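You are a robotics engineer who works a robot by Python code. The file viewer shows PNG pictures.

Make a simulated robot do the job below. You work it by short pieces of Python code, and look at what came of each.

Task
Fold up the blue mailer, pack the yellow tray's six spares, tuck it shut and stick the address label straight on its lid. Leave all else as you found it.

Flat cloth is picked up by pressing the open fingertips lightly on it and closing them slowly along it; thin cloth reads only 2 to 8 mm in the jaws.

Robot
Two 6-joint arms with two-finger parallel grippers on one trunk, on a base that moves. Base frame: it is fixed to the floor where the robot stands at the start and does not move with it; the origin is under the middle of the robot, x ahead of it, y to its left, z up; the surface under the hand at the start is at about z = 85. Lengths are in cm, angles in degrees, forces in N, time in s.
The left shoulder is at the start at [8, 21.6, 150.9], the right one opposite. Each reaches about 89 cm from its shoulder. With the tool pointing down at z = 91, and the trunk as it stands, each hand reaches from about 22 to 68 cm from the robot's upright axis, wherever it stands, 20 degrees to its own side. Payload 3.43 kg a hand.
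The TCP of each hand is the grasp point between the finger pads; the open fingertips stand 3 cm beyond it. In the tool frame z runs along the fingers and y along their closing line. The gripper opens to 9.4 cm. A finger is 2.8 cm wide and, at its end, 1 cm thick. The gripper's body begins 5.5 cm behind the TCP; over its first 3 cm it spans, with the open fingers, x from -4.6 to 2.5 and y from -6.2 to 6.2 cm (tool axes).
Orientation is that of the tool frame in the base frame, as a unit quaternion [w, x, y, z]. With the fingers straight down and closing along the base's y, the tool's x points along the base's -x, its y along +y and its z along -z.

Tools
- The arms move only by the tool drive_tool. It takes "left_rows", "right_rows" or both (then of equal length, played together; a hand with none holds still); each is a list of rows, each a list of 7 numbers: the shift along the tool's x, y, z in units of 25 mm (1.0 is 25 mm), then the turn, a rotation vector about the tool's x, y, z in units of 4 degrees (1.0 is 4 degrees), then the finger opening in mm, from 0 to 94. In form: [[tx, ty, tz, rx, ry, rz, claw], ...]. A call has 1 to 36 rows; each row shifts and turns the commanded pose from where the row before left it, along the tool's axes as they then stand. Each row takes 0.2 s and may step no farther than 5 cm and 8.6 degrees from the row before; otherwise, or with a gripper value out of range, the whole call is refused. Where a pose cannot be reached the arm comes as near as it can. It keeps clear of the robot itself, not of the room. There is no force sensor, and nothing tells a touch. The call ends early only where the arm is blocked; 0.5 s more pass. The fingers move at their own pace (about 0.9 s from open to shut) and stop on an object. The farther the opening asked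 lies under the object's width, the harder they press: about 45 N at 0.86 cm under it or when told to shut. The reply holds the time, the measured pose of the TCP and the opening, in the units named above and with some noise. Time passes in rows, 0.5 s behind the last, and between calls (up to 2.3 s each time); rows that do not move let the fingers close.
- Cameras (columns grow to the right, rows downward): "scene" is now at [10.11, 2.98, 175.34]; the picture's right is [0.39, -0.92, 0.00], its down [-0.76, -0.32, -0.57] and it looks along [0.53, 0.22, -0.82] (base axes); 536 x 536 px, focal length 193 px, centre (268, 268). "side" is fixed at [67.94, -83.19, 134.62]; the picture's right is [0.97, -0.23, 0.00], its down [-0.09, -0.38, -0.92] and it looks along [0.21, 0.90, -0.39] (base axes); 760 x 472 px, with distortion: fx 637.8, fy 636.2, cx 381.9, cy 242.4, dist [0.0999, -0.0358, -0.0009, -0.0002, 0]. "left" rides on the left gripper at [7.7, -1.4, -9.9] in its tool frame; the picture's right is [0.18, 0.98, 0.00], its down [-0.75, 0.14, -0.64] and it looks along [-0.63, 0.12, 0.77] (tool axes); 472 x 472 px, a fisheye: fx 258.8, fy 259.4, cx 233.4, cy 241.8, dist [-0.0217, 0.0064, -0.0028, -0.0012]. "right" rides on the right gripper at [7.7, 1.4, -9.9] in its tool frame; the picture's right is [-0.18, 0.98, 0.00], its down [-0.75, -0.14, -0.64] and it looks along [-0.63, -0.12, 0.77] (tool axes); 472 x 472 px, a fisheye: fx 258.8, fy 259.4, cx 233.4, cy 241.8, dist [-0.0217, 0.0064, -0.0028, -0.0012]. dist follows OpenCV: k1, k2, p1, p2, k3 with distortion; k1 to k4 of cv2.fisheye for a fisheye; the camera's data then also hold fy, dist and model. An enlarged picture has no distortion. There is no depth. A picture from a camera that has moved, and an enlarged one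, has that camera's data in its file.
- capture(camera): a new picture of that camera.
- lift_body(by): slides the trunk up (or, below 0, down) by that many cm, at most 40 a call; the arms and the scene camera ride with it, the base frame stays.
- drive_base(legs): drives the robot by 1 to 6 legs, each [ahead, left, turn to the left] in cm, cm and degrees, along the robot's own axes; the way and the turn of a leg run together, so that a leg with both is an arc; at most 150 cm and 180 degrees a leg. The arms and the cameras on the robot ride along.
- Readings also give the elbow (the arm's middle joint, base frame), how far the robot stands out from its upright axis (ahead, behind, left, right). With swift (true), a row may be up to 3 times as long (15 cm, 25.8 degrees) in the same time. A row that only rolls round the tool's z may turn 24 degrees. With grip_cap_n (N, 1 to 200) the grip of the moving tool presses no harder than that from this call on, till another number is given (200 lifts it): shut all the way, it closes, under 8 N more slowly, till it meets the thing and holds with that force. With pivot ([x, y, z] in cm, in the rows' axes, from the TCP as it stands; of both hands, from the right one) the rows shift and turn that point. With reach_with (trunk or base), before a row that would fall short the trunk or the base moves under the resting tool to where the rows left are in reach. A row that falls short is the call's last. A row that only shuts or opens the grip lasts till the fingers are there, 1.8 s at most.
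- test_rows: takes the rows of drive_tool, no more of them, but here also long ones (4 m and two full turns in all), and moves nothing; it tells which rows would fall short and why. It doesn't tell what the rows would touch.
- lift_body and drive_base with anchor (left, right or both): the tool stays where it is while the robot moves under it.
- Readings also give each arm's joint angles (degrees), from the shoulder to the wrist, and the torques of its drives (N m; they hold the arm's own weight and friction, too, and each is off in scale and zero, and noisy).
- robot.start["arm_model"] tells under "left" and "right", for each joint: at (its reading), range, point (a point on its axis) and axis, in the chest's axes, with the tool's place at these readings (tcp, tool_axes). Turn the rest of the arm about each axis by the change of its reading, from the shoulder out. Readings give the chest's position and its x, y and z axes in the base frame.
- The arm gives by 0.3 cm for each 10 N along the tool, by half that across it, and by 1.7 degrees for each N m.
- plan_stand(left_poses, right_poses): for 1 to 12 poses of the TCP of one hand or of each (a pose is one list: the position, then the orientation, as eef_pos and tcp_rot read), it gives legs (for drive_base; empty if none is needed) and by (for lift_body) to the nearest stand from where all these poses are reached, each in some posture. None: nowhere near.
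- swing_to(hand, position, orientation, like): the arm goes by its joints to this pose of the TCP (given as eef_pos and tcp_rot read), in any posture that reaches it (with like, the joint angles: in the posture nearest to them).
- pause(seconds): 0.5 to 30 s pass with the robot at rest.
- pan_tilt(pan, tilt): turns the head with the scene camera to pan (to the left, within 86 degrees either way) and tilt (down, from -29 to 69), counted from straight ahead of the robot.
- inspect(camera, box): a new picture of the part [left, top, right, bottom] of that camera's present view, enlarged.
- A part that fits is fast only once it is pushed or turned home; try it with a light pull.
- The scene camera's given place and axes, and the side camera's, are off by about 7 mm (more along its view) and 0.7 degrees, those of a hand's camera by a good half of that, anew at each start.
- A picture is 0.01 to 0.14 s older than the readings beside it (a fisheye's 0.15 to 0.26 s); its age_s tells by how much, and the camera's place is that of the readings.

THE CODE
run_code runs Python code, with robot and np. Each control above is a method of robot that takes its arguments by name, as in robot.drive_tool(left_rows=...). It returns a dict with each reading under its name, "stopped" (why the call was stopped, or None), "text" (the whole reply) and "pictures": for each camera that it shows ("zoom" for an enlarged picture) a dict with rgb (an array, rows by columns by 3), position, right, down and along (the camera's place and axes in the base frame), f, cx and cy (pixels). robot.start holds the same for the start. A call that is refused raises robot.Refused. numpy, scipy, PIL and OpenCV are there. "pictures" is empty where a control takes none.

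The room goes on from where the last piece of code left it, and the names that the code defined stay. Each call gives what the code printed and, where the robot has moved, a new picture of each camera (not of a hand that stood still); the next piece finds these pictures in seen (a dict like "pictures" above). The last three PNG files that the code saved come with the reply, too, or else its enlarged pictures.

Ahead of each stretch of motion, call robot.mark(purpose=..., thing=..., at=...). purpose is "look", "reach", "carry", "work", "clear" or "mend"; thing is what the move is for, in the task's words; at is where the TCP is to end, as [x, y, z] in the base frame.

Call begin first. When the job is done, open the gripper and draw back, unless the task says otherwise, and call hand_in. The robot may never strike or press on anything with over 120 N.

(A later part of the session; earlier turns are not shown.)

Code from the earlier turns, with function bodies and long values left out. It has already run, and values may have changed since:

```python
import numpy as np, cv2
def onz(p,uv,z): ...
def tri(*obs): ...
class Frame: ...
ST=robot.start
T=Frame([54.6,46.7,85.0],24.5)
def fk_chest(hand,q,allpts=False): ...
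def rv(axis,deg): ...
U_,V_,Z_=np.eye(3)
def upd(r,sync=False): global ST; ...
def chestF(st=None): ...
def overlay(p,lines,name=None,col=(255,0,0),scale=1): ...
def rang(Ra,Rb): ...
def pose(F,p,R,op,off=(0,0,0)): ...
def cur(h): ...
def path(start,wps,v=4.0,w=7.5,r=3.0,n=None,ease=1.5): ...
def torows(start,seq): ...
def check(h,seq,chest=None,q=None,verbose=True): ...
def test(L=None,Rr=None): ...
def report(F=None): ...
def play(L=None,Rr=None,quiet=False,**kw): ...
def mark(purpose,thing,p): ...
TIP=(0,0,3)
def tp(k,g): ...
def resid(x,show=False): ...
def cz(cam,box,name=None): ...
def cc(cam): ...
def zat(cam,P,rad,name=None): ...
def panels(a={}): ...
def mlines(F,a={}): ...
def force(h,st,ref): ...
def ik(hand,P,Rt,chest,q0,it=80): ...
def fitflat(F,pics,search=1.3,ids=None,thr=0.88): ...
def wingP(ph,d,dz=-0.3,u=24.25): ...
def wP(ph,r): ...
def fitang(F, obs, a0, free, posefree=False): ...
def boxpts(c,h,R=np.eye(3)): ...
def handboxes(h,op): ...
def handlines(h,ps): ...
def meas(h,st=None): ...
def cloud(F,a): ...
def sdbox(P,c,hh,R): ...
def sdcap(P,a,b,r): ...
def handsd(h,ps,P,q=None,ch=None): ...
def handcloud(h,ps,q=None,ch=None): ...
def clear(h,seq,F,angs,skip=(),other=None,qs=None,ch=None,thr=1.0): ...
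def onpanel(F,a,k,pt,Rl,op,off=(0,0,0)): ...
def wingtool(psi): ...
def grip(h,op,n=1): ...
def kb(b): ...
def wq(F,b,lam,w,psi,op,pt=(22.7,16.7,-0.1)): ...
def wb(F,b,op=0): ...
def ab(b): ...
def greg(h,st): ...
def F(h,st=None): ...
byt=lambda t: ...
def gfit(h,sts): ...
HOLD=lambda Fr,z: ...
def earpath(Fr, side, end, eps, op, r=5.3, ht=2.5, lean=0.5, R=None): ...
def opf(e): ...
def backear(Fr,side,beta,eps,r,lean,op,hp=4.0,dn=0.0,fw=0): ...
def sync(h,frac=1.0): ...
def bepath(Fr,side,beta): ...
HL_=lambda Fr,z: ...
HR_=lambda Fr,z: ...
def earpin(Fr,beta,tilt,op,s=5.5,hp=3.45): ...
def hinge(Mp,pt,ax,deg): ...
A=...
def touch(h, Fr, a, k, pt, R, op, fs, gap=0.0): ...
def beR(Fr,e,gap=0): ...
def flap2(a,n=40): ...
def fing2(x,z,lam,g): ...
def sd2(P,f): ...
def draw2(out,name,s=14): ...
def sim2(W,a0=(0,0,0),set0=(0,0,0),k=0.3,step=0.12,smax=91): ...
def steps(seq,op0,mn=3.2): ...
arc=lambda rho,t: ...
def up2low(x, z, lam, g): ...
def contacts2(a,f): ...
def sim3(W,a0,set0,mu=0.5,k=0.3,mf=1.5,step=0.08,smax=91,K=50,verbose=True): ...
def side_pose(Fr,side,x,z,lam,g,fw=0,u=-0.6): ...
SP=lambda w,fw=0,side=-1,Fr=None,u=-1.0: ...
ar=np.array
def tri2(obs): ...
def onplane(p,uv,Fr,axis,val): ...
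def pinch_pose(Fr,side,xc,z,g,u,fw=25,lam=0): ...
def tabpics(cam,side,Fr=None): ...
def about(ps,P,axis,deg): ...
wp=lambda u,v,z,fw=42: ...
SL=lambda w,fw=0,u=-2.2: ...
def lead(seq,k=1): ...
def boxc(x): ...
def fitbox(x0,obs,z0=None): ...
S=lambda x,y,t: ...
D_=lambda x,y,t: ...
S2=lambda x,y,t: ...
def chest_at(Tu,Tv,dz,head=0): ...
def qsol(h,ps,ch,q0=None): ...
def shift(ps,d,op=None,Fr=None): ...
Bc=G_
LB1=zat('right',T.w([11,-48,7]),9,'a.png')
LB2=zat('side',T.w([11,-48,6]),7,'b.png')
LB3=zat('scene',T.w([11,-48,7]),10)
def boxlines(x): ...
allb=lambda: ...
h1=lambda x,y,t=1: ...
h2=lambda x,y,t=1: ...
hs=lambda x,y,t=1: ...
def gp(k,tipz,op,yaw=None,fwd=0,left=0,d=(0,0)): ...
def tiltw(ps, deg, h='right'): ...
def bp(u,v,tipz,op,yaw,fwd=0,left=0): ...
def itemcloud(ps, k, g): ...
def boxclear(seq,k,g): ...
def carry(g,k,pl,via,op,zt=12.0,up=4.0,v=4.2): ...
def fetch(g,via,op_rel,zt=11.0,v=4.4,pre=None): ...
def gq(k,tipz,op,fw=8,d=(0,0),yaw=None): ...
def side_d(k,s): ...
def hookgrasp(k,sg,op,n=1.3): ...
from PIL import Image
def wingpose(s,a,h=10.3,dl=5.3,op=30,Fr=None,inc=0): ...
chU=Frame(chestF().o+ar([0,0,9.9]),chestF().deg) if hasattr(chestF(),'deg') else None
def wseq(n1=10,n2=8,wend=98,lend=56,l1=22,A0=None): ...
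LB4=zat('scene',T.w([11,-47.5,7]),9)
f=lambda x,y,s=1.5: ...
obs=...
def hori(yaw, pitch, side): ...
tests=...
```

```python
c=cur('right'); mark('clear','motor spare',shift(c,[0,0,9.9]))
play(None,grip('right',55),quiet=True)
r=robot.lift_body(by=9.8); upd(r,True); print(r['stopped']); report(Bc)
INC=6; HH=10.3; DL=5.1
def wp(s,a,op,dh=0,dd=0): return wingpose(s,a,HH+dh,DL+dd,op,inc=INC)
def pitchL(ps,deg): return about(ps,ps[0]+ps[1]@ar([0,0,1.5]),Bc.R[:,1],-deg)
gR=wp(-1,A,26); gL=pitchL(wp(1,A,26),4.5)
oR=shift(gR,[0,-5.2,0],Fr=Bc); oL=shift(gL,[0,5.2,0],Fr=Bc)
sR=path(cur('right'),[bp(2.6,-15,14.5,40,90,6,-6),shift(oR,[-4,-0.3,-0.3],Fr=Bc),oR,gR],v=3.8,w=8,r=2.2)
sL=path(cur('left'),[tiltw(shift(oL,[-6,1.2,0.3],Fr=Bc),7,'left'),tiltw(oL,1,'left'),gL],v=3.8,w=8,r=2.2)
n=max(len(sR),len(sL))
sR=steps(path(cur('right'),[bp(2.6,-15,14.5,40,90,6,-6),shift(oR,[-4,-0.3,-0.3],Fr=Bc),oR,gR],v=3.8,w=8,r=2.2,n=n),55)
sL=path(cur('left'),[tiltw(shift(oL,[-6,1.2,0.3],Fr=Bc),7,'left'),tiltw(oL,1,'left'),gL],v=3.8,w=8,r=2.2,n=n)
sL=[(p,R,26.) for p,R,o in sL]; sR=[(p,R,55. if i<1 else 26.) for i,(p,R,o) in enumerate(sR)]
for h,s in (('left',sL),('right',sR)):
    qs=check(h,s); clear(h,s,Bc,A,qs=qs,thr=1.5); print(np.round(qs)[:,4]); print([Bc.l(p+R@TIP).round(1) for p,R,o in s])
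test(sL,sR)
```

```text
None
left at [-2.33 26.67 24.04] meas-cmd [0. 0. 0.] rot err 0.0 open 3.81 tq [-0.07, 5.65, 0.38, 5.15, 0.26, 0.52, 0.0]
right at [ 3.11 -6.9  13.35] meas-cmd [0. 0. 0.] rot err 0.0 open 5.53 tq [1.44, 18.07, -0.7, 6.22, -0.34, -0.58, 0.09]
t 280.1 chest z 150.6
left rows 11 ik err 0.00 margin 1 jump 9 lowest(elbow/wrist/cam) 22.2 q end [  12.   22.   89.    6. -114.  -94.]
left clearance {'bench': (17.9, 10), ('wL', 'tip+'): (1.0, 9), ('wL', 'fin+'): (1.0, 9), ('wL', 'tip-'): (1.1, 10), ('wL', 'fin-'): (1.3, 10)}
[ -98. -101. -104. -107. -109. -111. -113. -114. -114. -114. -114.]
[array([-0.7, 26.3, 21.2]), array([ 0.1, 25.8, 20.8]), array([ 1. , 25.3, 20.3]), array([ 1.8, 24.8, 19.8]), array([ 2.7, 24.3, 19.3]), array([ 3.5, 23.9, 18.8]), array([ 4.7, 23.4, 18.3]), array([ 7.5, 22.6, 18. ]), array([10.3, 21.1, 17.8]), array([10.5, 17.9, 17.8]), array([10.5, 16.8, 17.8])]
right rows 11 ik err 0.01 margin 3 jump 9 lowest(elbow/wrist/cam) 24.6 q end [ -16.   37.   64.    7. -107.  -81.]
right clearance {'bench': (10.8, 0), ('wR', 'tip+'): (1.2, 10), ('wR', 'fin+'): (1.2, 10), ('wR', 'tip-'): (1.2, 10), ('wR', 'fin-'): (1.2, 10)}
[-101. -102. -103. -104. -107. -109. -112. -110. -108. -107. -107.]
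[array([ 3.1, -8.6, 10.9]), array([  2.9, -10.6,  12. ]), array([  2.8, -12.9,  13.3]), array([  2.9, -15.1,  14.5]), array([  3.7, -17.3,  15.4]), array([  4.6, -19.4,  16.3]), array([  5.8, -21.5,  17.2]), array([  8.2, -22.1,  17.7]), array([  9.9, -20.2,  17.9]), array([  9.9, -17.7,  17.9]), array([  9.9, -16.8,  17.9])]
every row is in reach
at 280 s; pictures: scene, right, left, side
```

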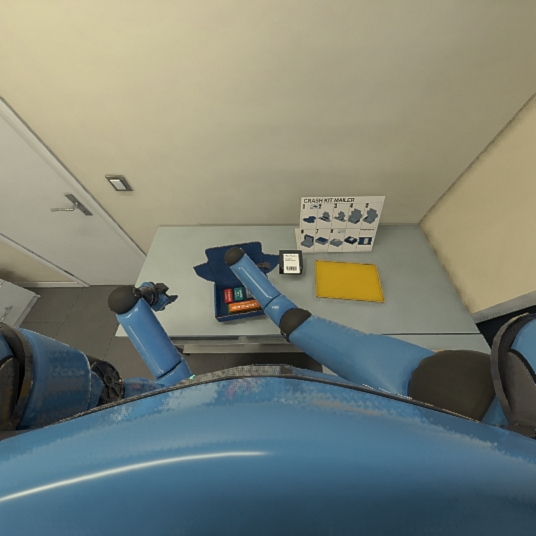

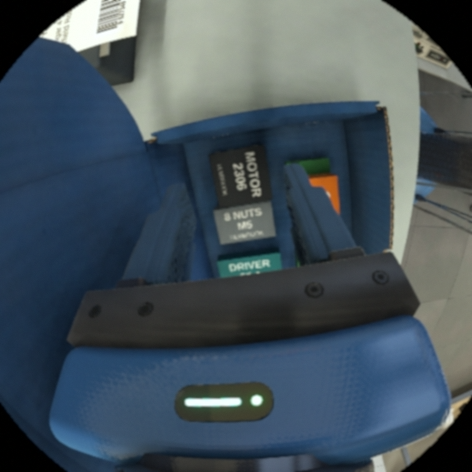

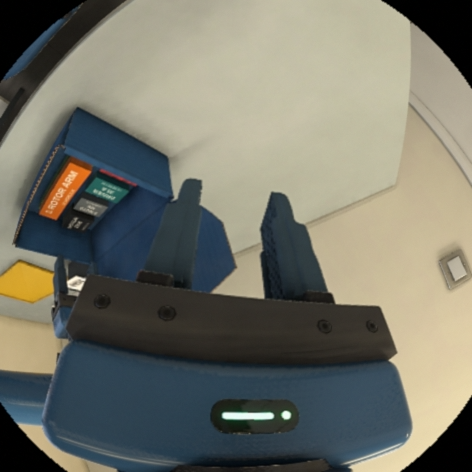

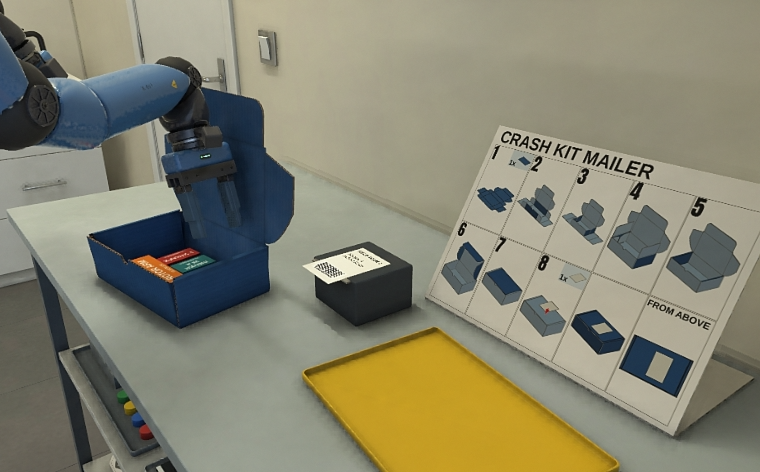

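```python
pR=cc('right')
zz=Bc.o[2]+2.45
print([Bc.l(onz(pR,ar(uv,float) if False else np.array(uv,float),zz)).round(2) for uv in [(209,152),(264,145),(271,201),(217,208)]])
sL=[(p,R,32.) for p,R,o in sL]; sR=[(p,R,55. if i<1 else 32.) for i,(p,R,o) in enumerate(sR)]
mark('reach','mailer lid wings',gR); play(sL,sR); report(Bc)
pR=cc('right'); pL=cc('left')
overlay(pR,mlines(Bc,A),'o1.png',scale=2); overlay(pL,mlines(Bc,A),'o2.png',scale=2)
pD=zat('side',Bc.w([8,-8,18]),14); overlay(pD,mlines(Bc,A),'o3.png',scale=1.5)
```

```text
[array([  5.61, -10.27,   2.45]), array([  0.73, -10.04,   2.45]), array([ 0.9 , -4.91,  2.45]), array([ 5.91, -5.06,  2.45])]
left at [-1.19 -7.44 21.2 ] meas-cmd [-0.22 -0.01  0.1 ] rot err 0.2 open 3.24 tq [0.38, 12.44, 0.1, 5.12, 0.13, -0.05, -0.13]
right at [  4.65 -41.1   21.2 ] meas-cmd [0.16 0.1  0.06] rot err 0.3 open 3.22 tq [1.45, 20.33, -0.95, 6.08, 0.17, -0.41, 0.17]
t 283.3 chest z 150.6
left at [10.36 17.13 20.89] meas-cmd [-0.22  0.03  0.1 ] rot err 0.2 open 3.24 tq [0.38, 12.44, 0.1, 5.12, 0.13, -0.05, -0.13]
right at [ 10.47 -17.04  20.89] meas-cmd [0.18 0.07 0.06] rot err 0.3 open 3.22 tq [1.45, 20.33, -0.95, 6.08, 0.17, -0.41, 0.17]
t 283.3 chest z 150.6
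at 283 s; pictures: scene, right, left, side, o1.png, o2.png, o3.png
```

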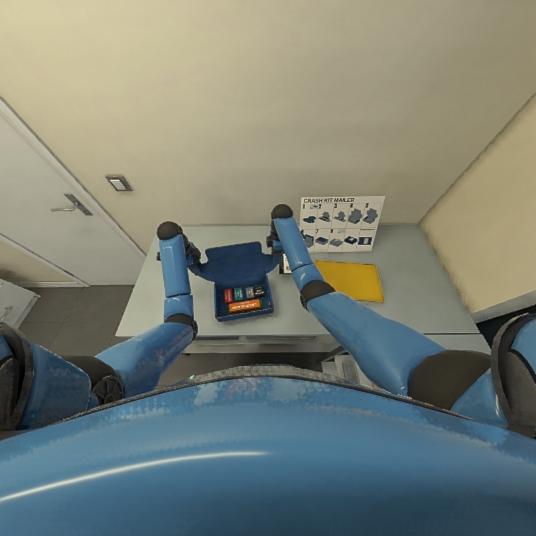

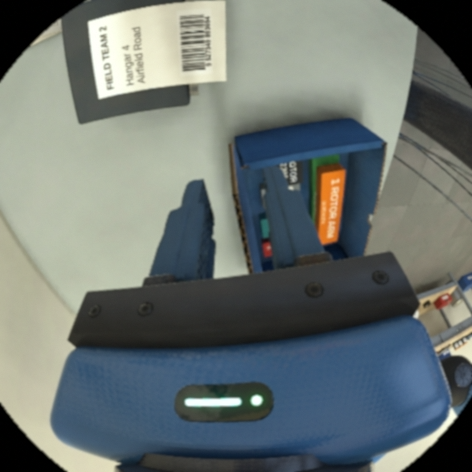

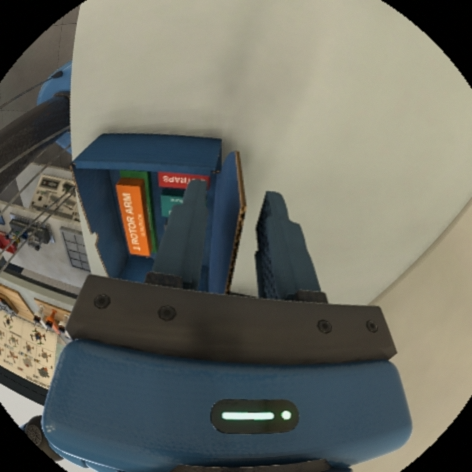

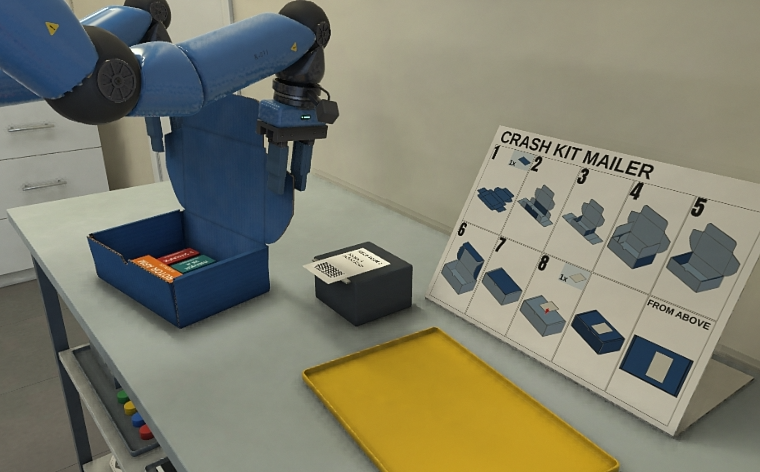

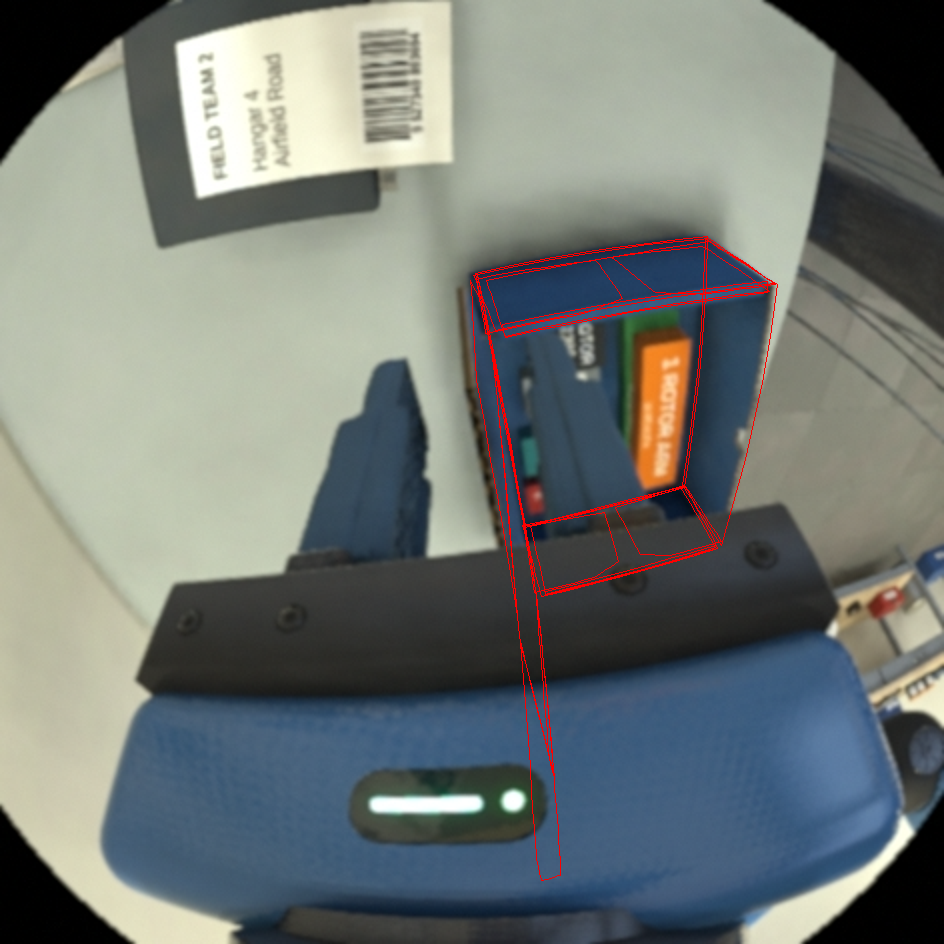

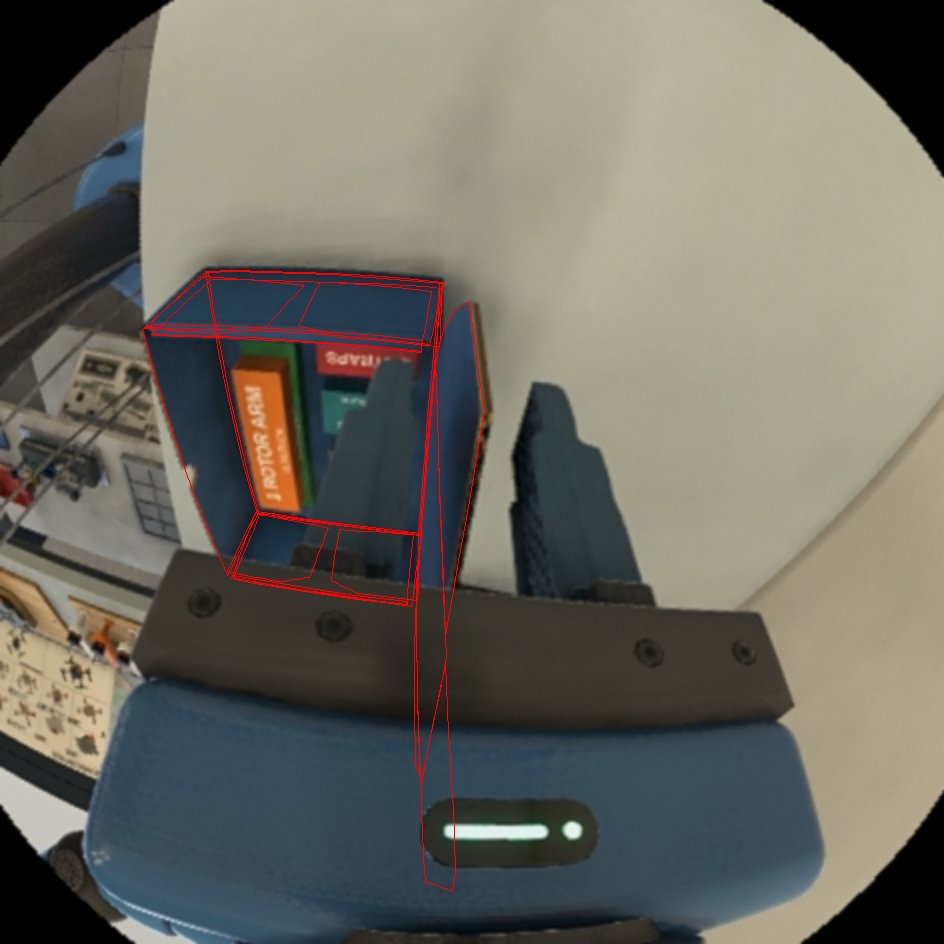

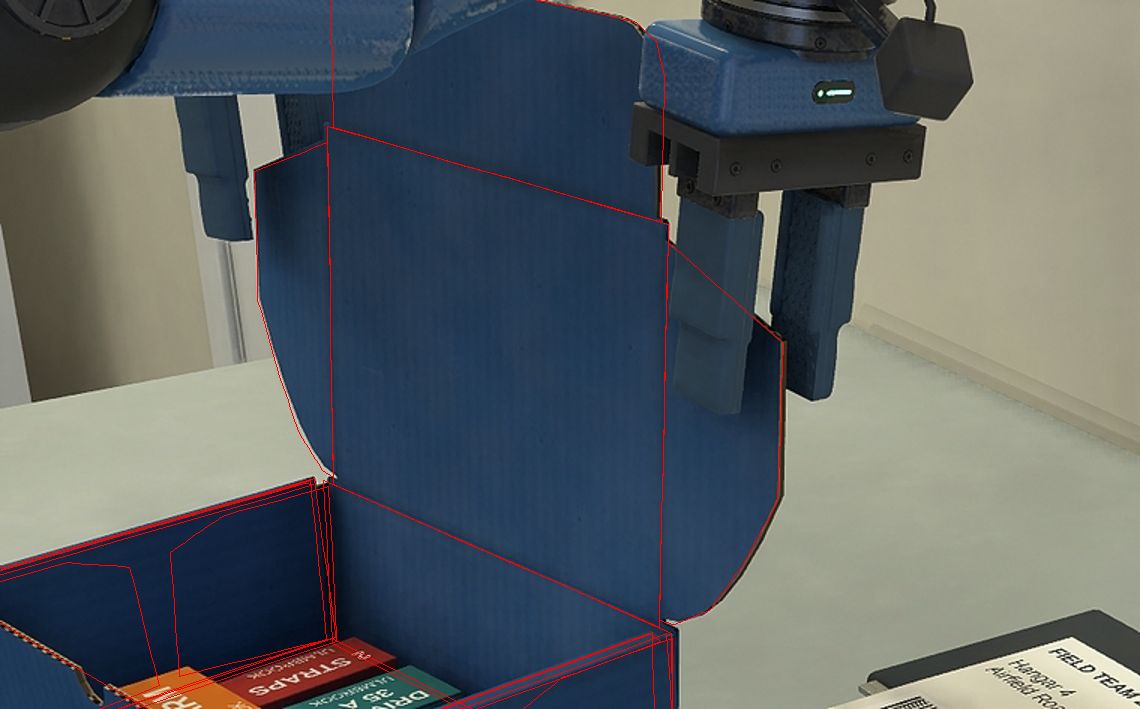

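```python
LB5=zat('right',T.w([9,-49.6,7.6]),9)
OPW=2.5
def ease_t(N,e=1.5):
    tt=np.linspace(0,N,N*20+1); vel=np.minimum(1,np.minimum(tt/e,(N-tt)/e)); c=np.r_[0,np.cumsum((vel[1:]+vel[:-1])/2)]; return (c/c[-1])[20::20]
ts=ease_t(15); angs=[]
for t in ts:
    a=dict(A); a['wL']=A['wL']+(98-A['wL'])*t; a['wR']=A['wR']+(98-A['wR'])*t; a['lid']=A['lid']+(20-A['lid'])*t**0.8; angs.append(a)
sR=[wp(-1,a,OPW) for a in angs]
sL=[]
for t,a in zip(ts,angs):
    ps=wp(1,a,OPW); k=4.5*max(0,1-t/0.45)
    sL.append(about(ps,ps[0]+ps[1]@ar([0,0,1.5]),ps[1][:,0],-k))
print(rang(sL[0][1],cur('left')[1]))
for h,s in (('left',sL),('right',sR)):
    qs=check(h,s); print(np.round(qs)[:,4])
    clear(h,s,Bc,angs,skip=('wL','wR'),qs=qs)
print(np.abs(np.array(torows(cur('left'),sL))[:,3:6]).max(),max(rang(a[1],b[1]) for a,b in zip(sL[:-1],sL[1:])))
test(sL,sR)
```

```text
3.0872539306879068
left rows 15 ik err 0.00 margin 1 jump 9 lowest(elbow/wrist/cam) 22.2 q end [ -3.  -7. 121.  -5. -92.  19.]
[-114. -113. -112. -111. -110. -109. -108. -105. -103. -101.  -99.  -96.  -95.  -93.  -92.]
left clearance {'bench': (16.0, 14)}
right rows 15 ik err 0.01 margin 8 jump 9 lowest(elbow/wrist/cam) 23.1 q end [-32.   7. 104.  -9. -92.  29.]
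[-107. -107. -107. -106. -105. -104. -103. -101. -100.  -98.  -96.  -95.  -93.  -92.  -92.]
right clearance {'bench': (16.0, 14)}
1.8710500125037597 7.687434971925189
every row is in reach
at 283 s; pictures: scene, side, 693_zoom.png
```

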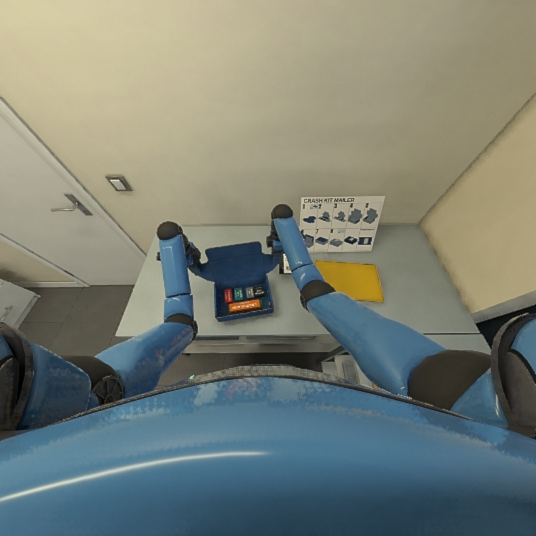

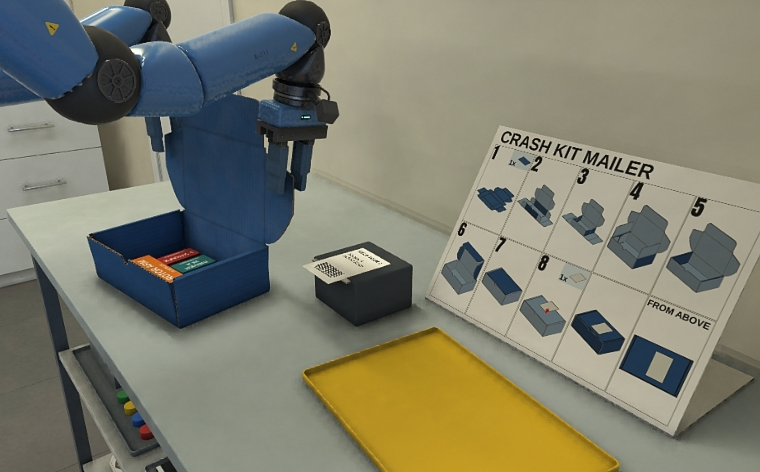

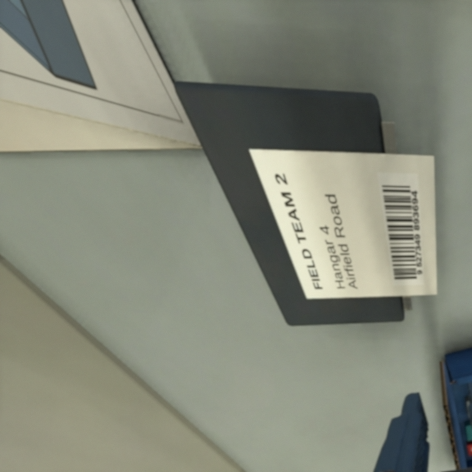

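```python
mark('work','mailer lid wings',sR[-1])
play(grip('left',OPW),grip('right',OPW),quiet=True); print(ST['left_opening'],ST['right_opening'],F('left'),F('right'))
if min(ST['left_opening'],ST['right_opening'])>0.35:
    play(sL,sR,quiet=True); report(Bc); print(F('left'),F('right'))
A1=angs[-1]
pR=cc('right'); pL=cc('left')
overlay(pR,mlines(Bc,A1),'o1.png',scale=2); overlay(pL,mlines(Bc,A1),'o2.png',scale=2)
pD=zat('side',Bc.w([2,-4,12]),16); overlay(pD,mlines(Bc,A1),'o3.png',scale=1.5)
```

```text
0.63 0.65 [-0.48  0.35  1.2 ] [0.04 0.73 0.29]
left at [ 0.17 10.85 19.19] meas-cmd [ 0.08 -0.1   0.2 ] rot err 0.4 open 0.62 tq [0.06, 4.52, 0.39, 4.5, 0.96, 0.32, -0.11]
right at [  0.11 -10.93  19.08] meas-cmd [0.02 0.02 0.09] rot err 0.3 open 0.65 tq [-0.21, 14.24, -0.87, 7.23, 0.15, 0.32, 0.17]
t 288.5 chest z 150.67
[0.06 2.66 2.57] [ 0.9  -2.55 -3.06]
at 288 s; pictures: scene, right, left, side, o1.png, o2.png, o3.png
```

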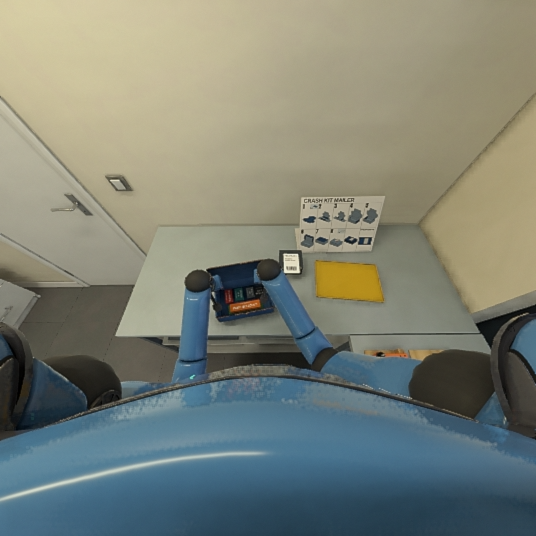

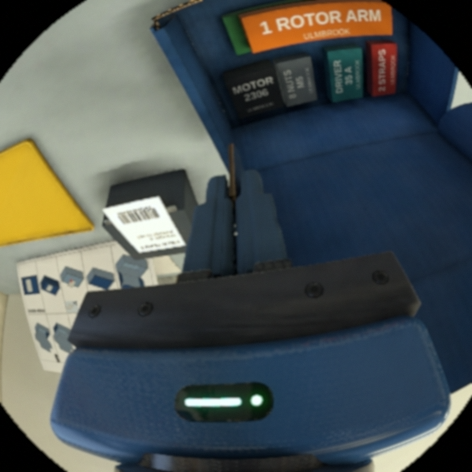

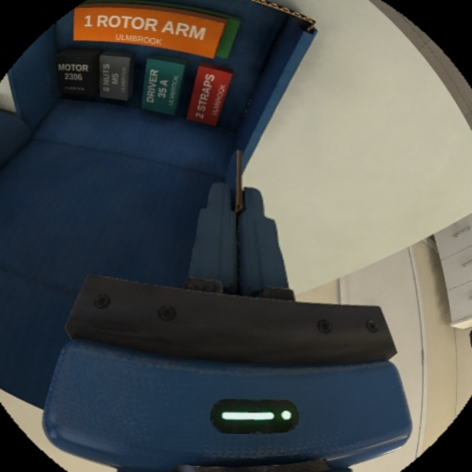

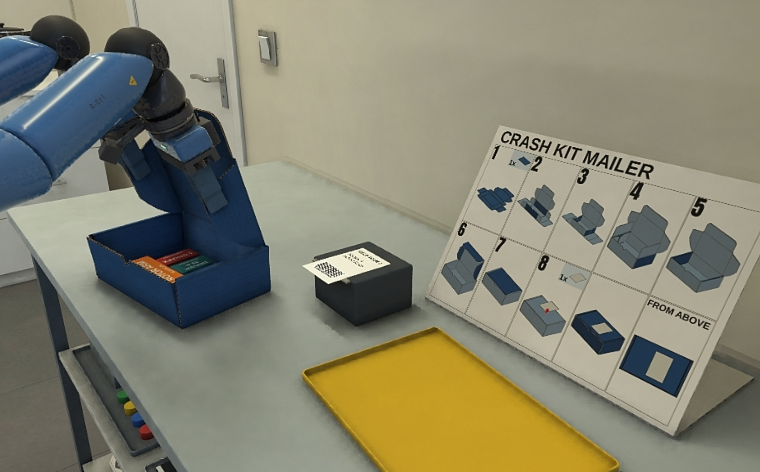

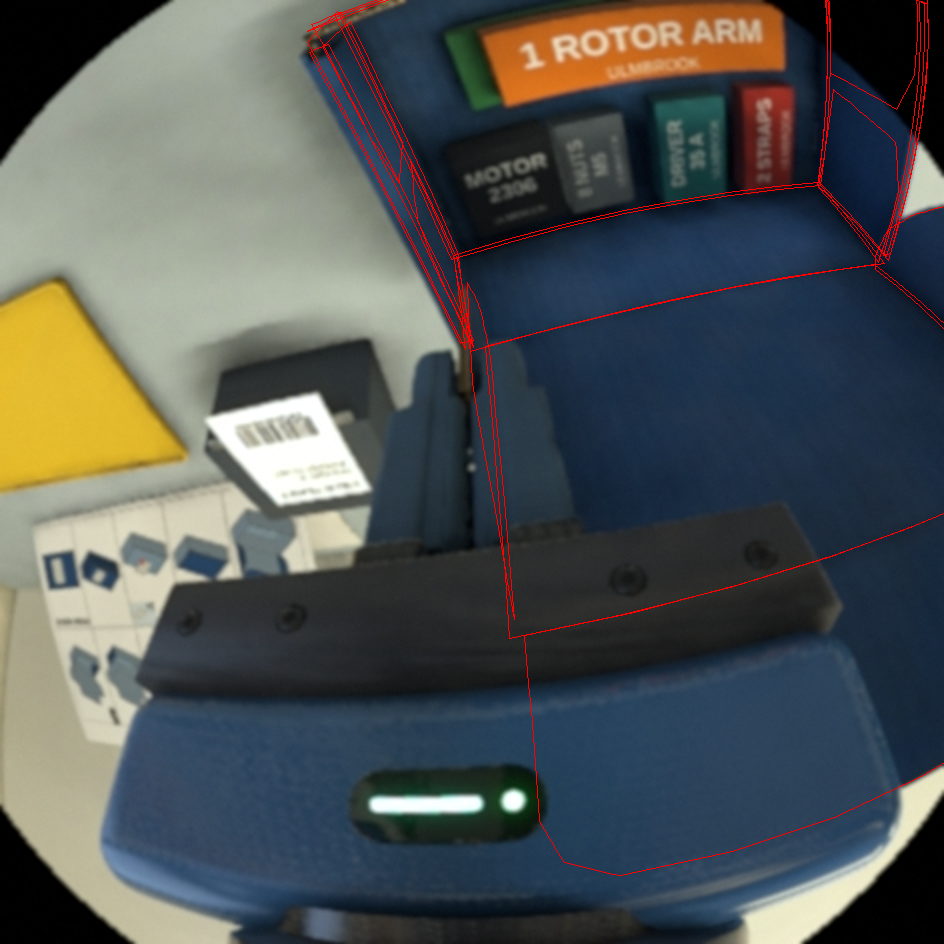

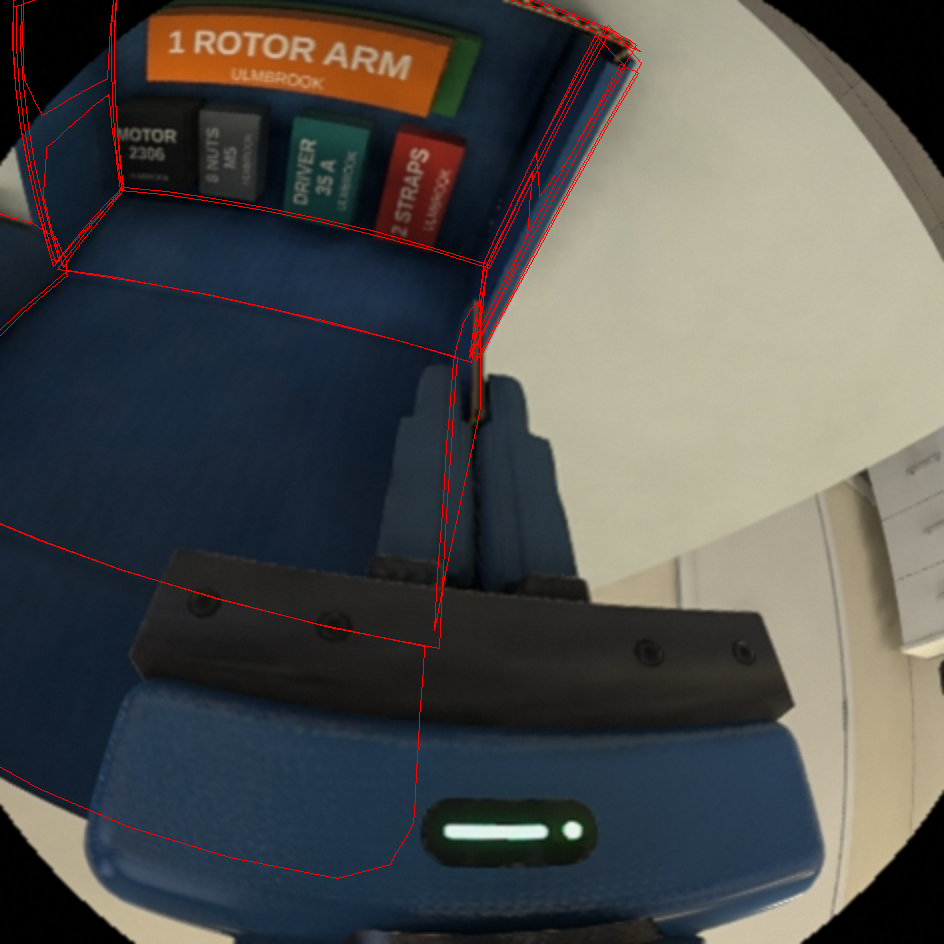

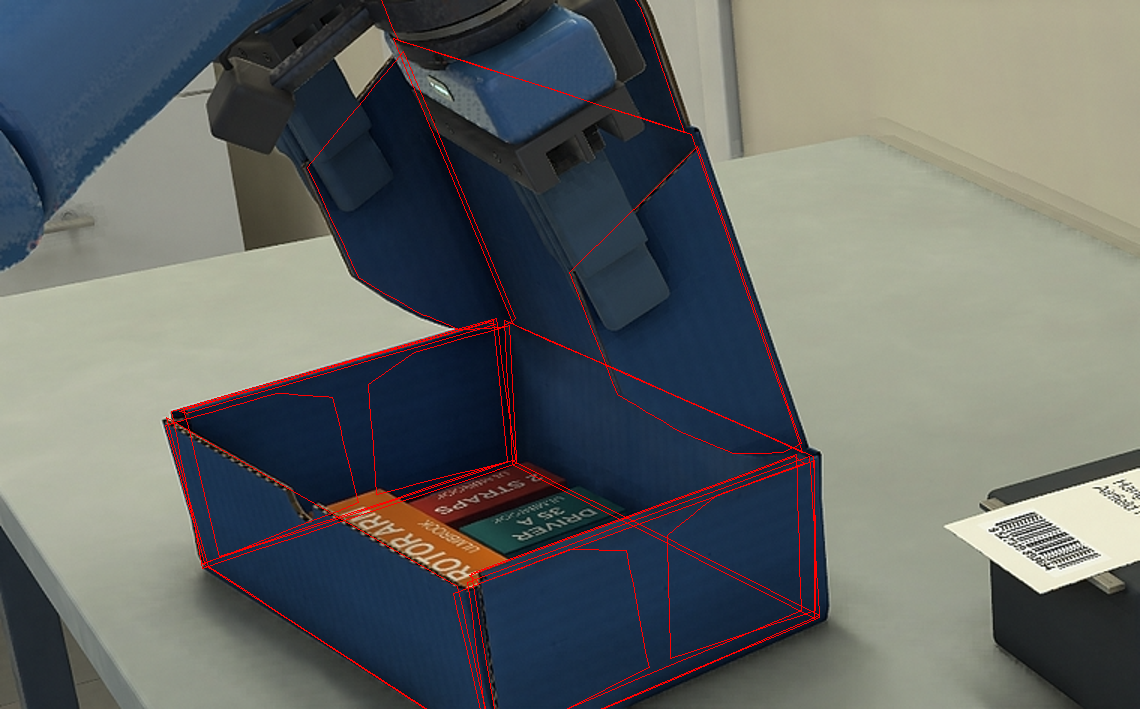

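```python
ts=ease_t(9); angs=[]
for t in ts: a=dict(A1); a['lid']=20+(56.5-20)*t; angs.append(a)
sR=[wp(-1,a,OPW) for a in angs]; sL=[wp(1,a,OPW) for a in angs]
ok=True
for h,s in (('left',sL),('right',sR)):
    qs=check(h,s); clear(h,s,Bc,angs,skip=('wL','wR'),qs=qs)
mark('work','mailer lid',sR[-1]); play(sL,sR,quiet=True); report(Bc); print(F('left'),F('right'))
A2=angs[-1]
pR=cc('right'); pL=cc('left')
overlay(pR,mlines(Bc,A2),'o1.png',scale=2); overlay(pL,mlines(Bc,A2),'o2.png',scale=2)
pD=zat('side',Bc.w([0,-4,11]),16); overlay(pD,mlines(Bc,A2),'o3.png',scale=1.5)
```

```text
left rows 9 ik err 0.01 margin 24 jump 11 lowest(elbow/wrist/cam) 7.7 q end [-14. -30. 109. -43. -31.  60.]
left clearance {'bench': (9.0, 8), ('rL', 'tip+'): (0.7, 8), ('iL', 'tip+'): (0.7, 8)}
right rows 9 ik err 0.01 margin 25 jump 9 lowest(elbow/wrist/cam) 7.7 q end [-45. -14.  98. -47. -43.  67.]
right clearance {'bench': (9.0, 8), ('rR', 'tip-'): (0.7, 8), ('iR', 'tip-'): (0.7, 8)}
left at [-4.85 10.96 11.87] meas-cmd [0.1  0.01 0.29] rot err 0.5 open 0.62 tq [-1.16, -1.24, -0.06, 4.84, 0.13, 0.64, -0.03]
right at [ -4.96 -10.77  11.74] meas-cmd [-0.01  0.18  0.16] rot err 0.2 open 0.65 tq [0.35, 7.08, -0.7, 7.36, -0.55, 0.98, 0.09]
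t 290.7 chest z 150.67
[2.46 3.32 1.93] [-0.46 -3.12 -0.65]
at 291 s; pictures: scene, right, left, side, o1.png, o2.png, o3.png
```

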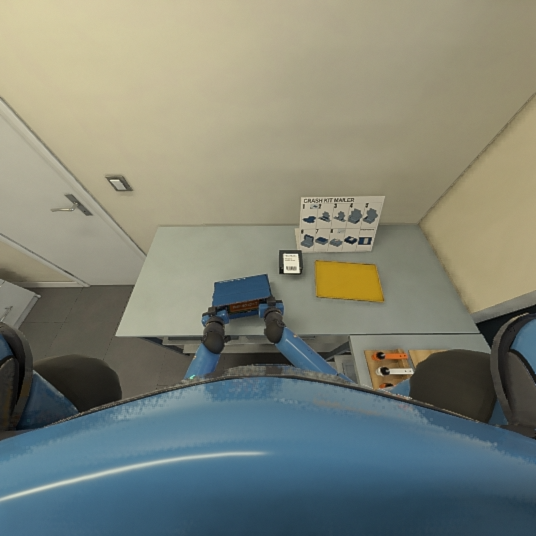

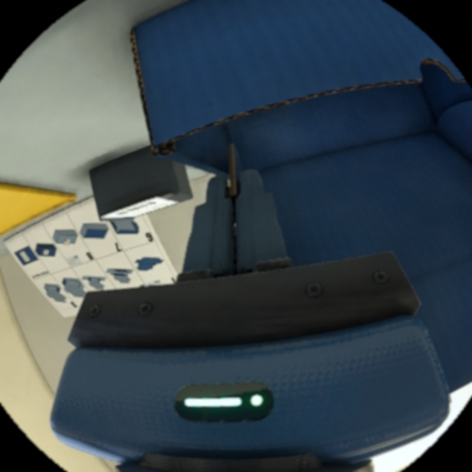

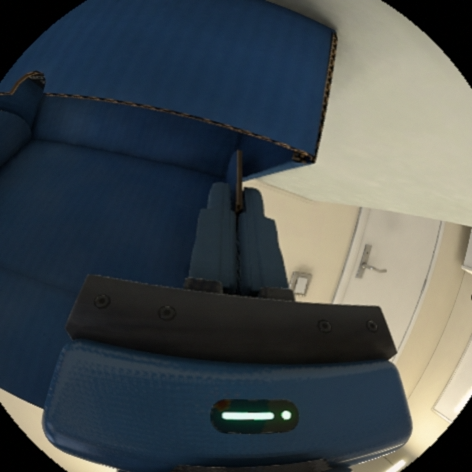

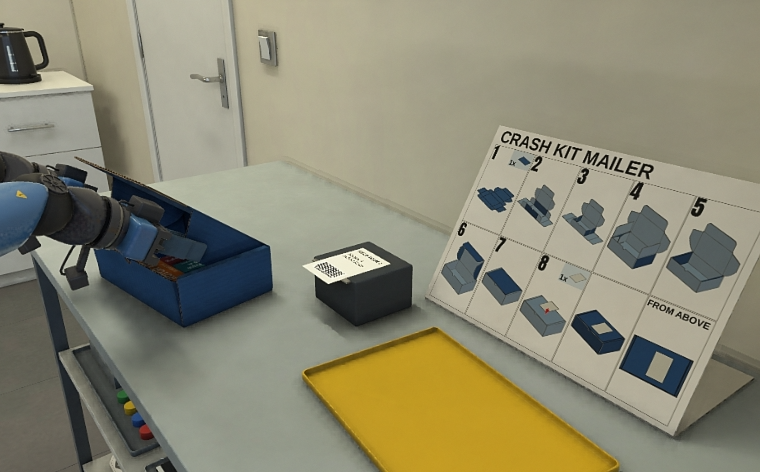

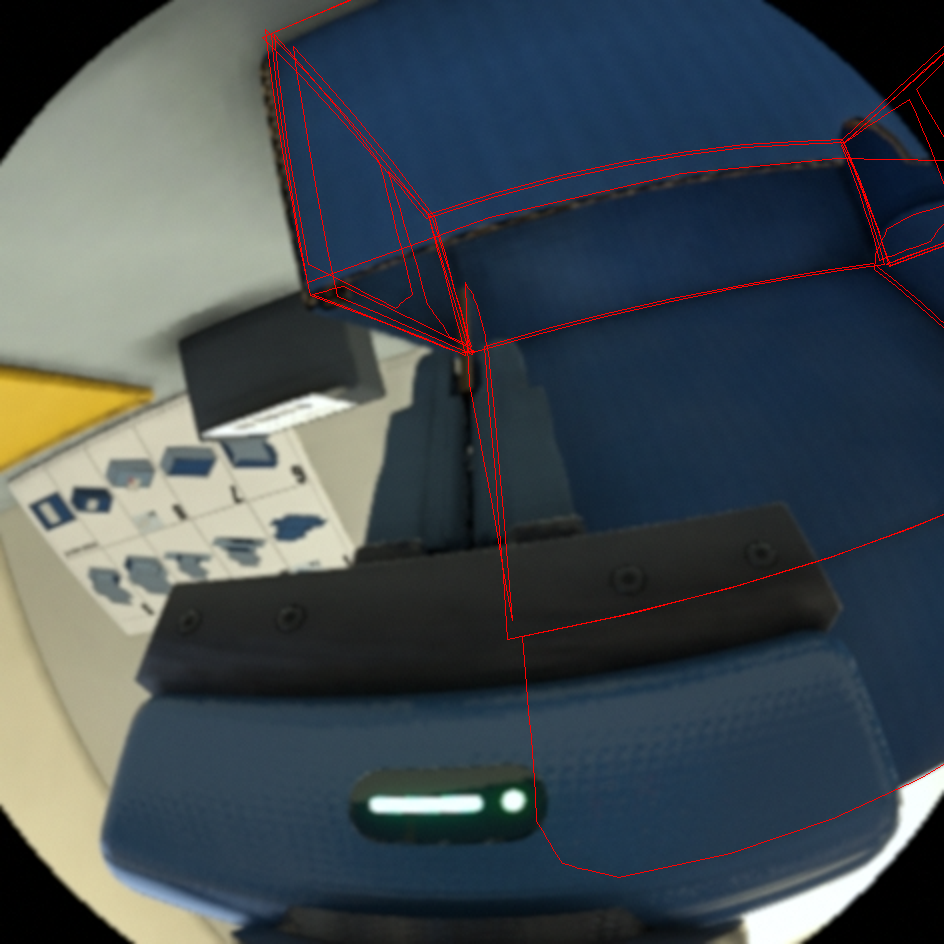

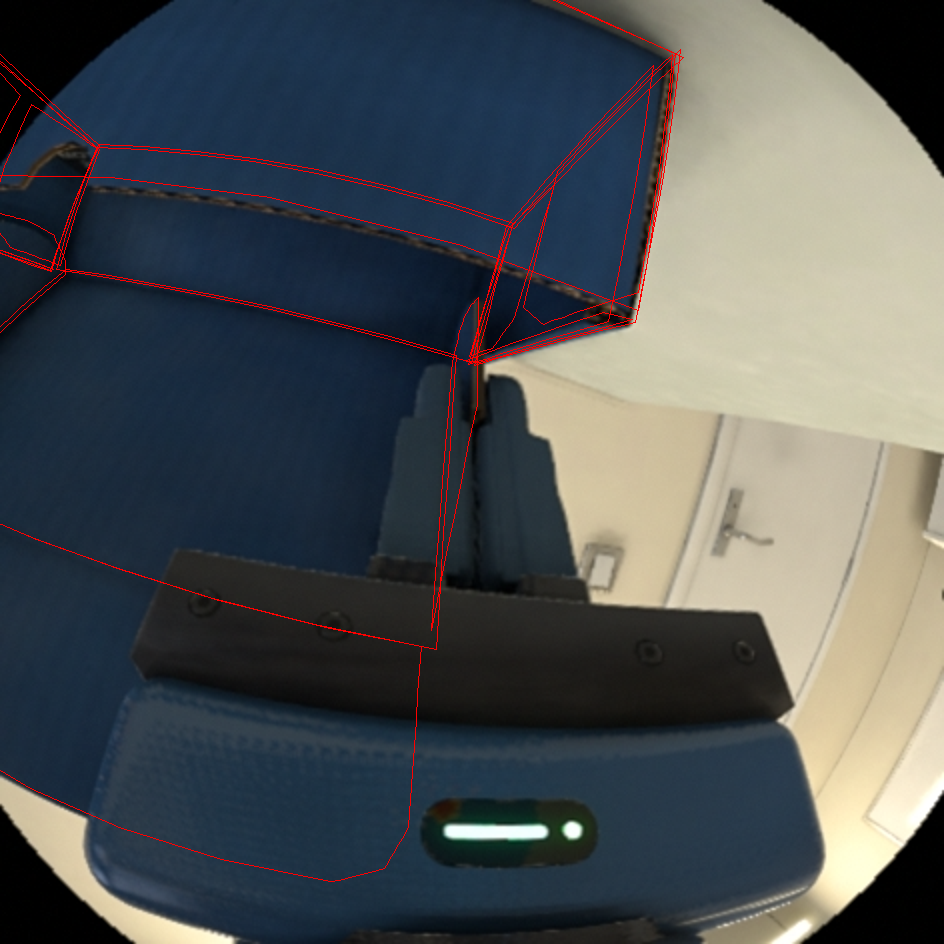

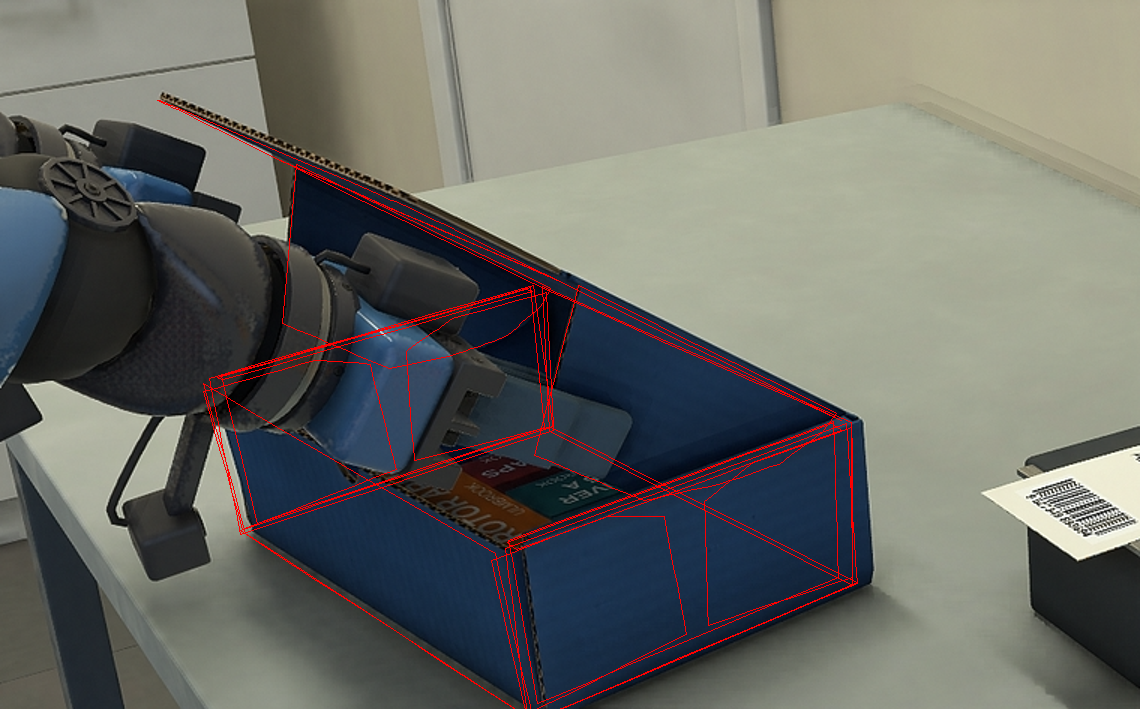

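```python
P1=cz('side',[150,225,300,335],'f1.png'); P2=zat('scene',Bc.w([0,0,10]),19); Image.fromarray(P2['rgb']).resize((1072,1072),Image.BICUBIC).save('f2.png')
```

```text
at 291 s; pictures: f1.png, f2.png
```

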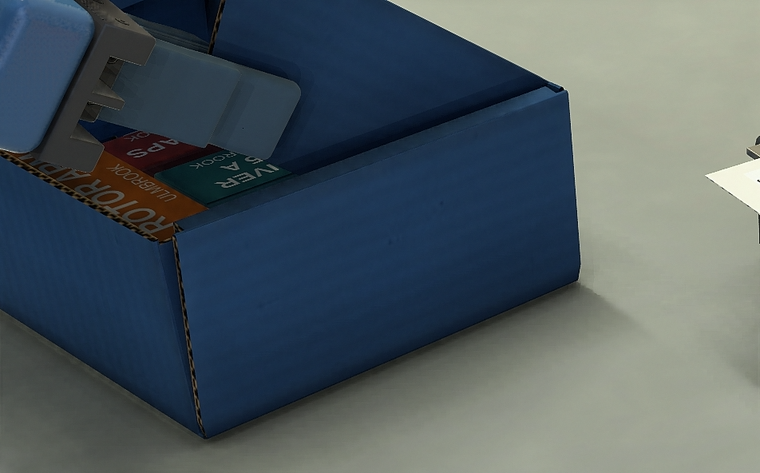

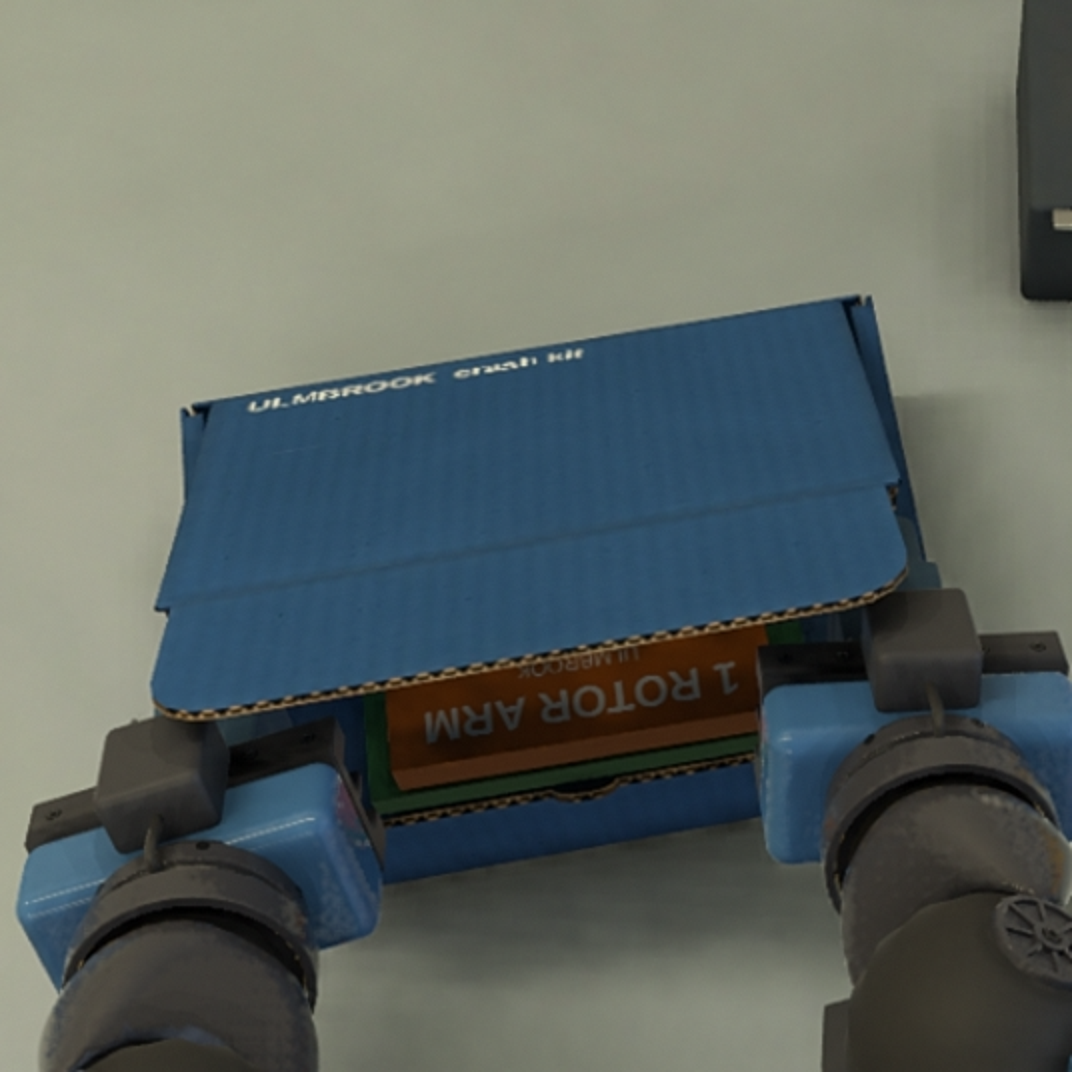

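```python
f2=lambda x,y:(ar([x,y])+0.5)/2-0.5
obs=[(P1,'sR',(-8.3,-12.75,-0.3),(206,436)),(P1,'sR',(8.3,-12.75,-0.3),(580,280)),(P1,'sR',(8.3,-20.6,-0.3),(567,92)),
 (P2,'lid',(31.9,11.8,-0.3),f2(155,607)),(P2,'lid',(31.9,-11.8,-0.3),f2(899,482)),(P2,'b',(16,12.5,-0.3),f2(191,405)),(P2,'b',(16,-12.5,-0.3),f2(860,297)),
 (P2,'t',(39.05,0,-0.15),f2(545,656)),(P2,'f',(-16,0,-0.15),f2(584,787)),
 (pR,'f',(-16,-12.5,-0.15),f2(309,299)),(pL,'f',(-16,12.5,-0.15),f2(629,321)),(pR,'f',(-8.2,-12.5,-0.15),f2(268,56)),(pL,'f',(-8.2,12.5,-0.15),f2(667,62))]
obs=[o for i,o in enumerate(obs) if i not in(7,8)]
A3,B3=fitang(Bc,obs,A2,['b','f','lid'],True); print(Bc.l(B3.o),B3.deg-Bc.deg)
overlay(P2,mlines(B3,A3),'o1.png',scale=2); overlay(P1,mlines(B3,A3),'o2.png',scale=1.5); overlay(pL,mlines(B3,A3),'o3.png',scale=2)
```

```text
{'b': 89.6, 'lid': 52.5, 'wL': 98.0, 'f': 85.2, 'efR': 90.0, 'efL': 92.0, 'ebL': 90.0, 'ebR': 90.0, 'sR': 89.0, 'rR': 83.0, 'iR': 97.0, 'iL': 97.0, 'sL': 89.0, 'rL': 83.0, 'wR': 98.0} T [ -7.93 -26.12   0.31] 34.3 res [-0.1   0.11  0.03 -0.11  0.1   0.06 -0.04  0.02  0.03 -0.01  0.02 -0.01 -0.16  0.02  0.01 -0.2  -0.14 -0.24  0.17 -0.33 -0.15 -0.14]
[ 0.58 -0.16  0.  ] 0.1146701411088884
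at 291 s; pictures: o1.png, o2.png, o3.png
```

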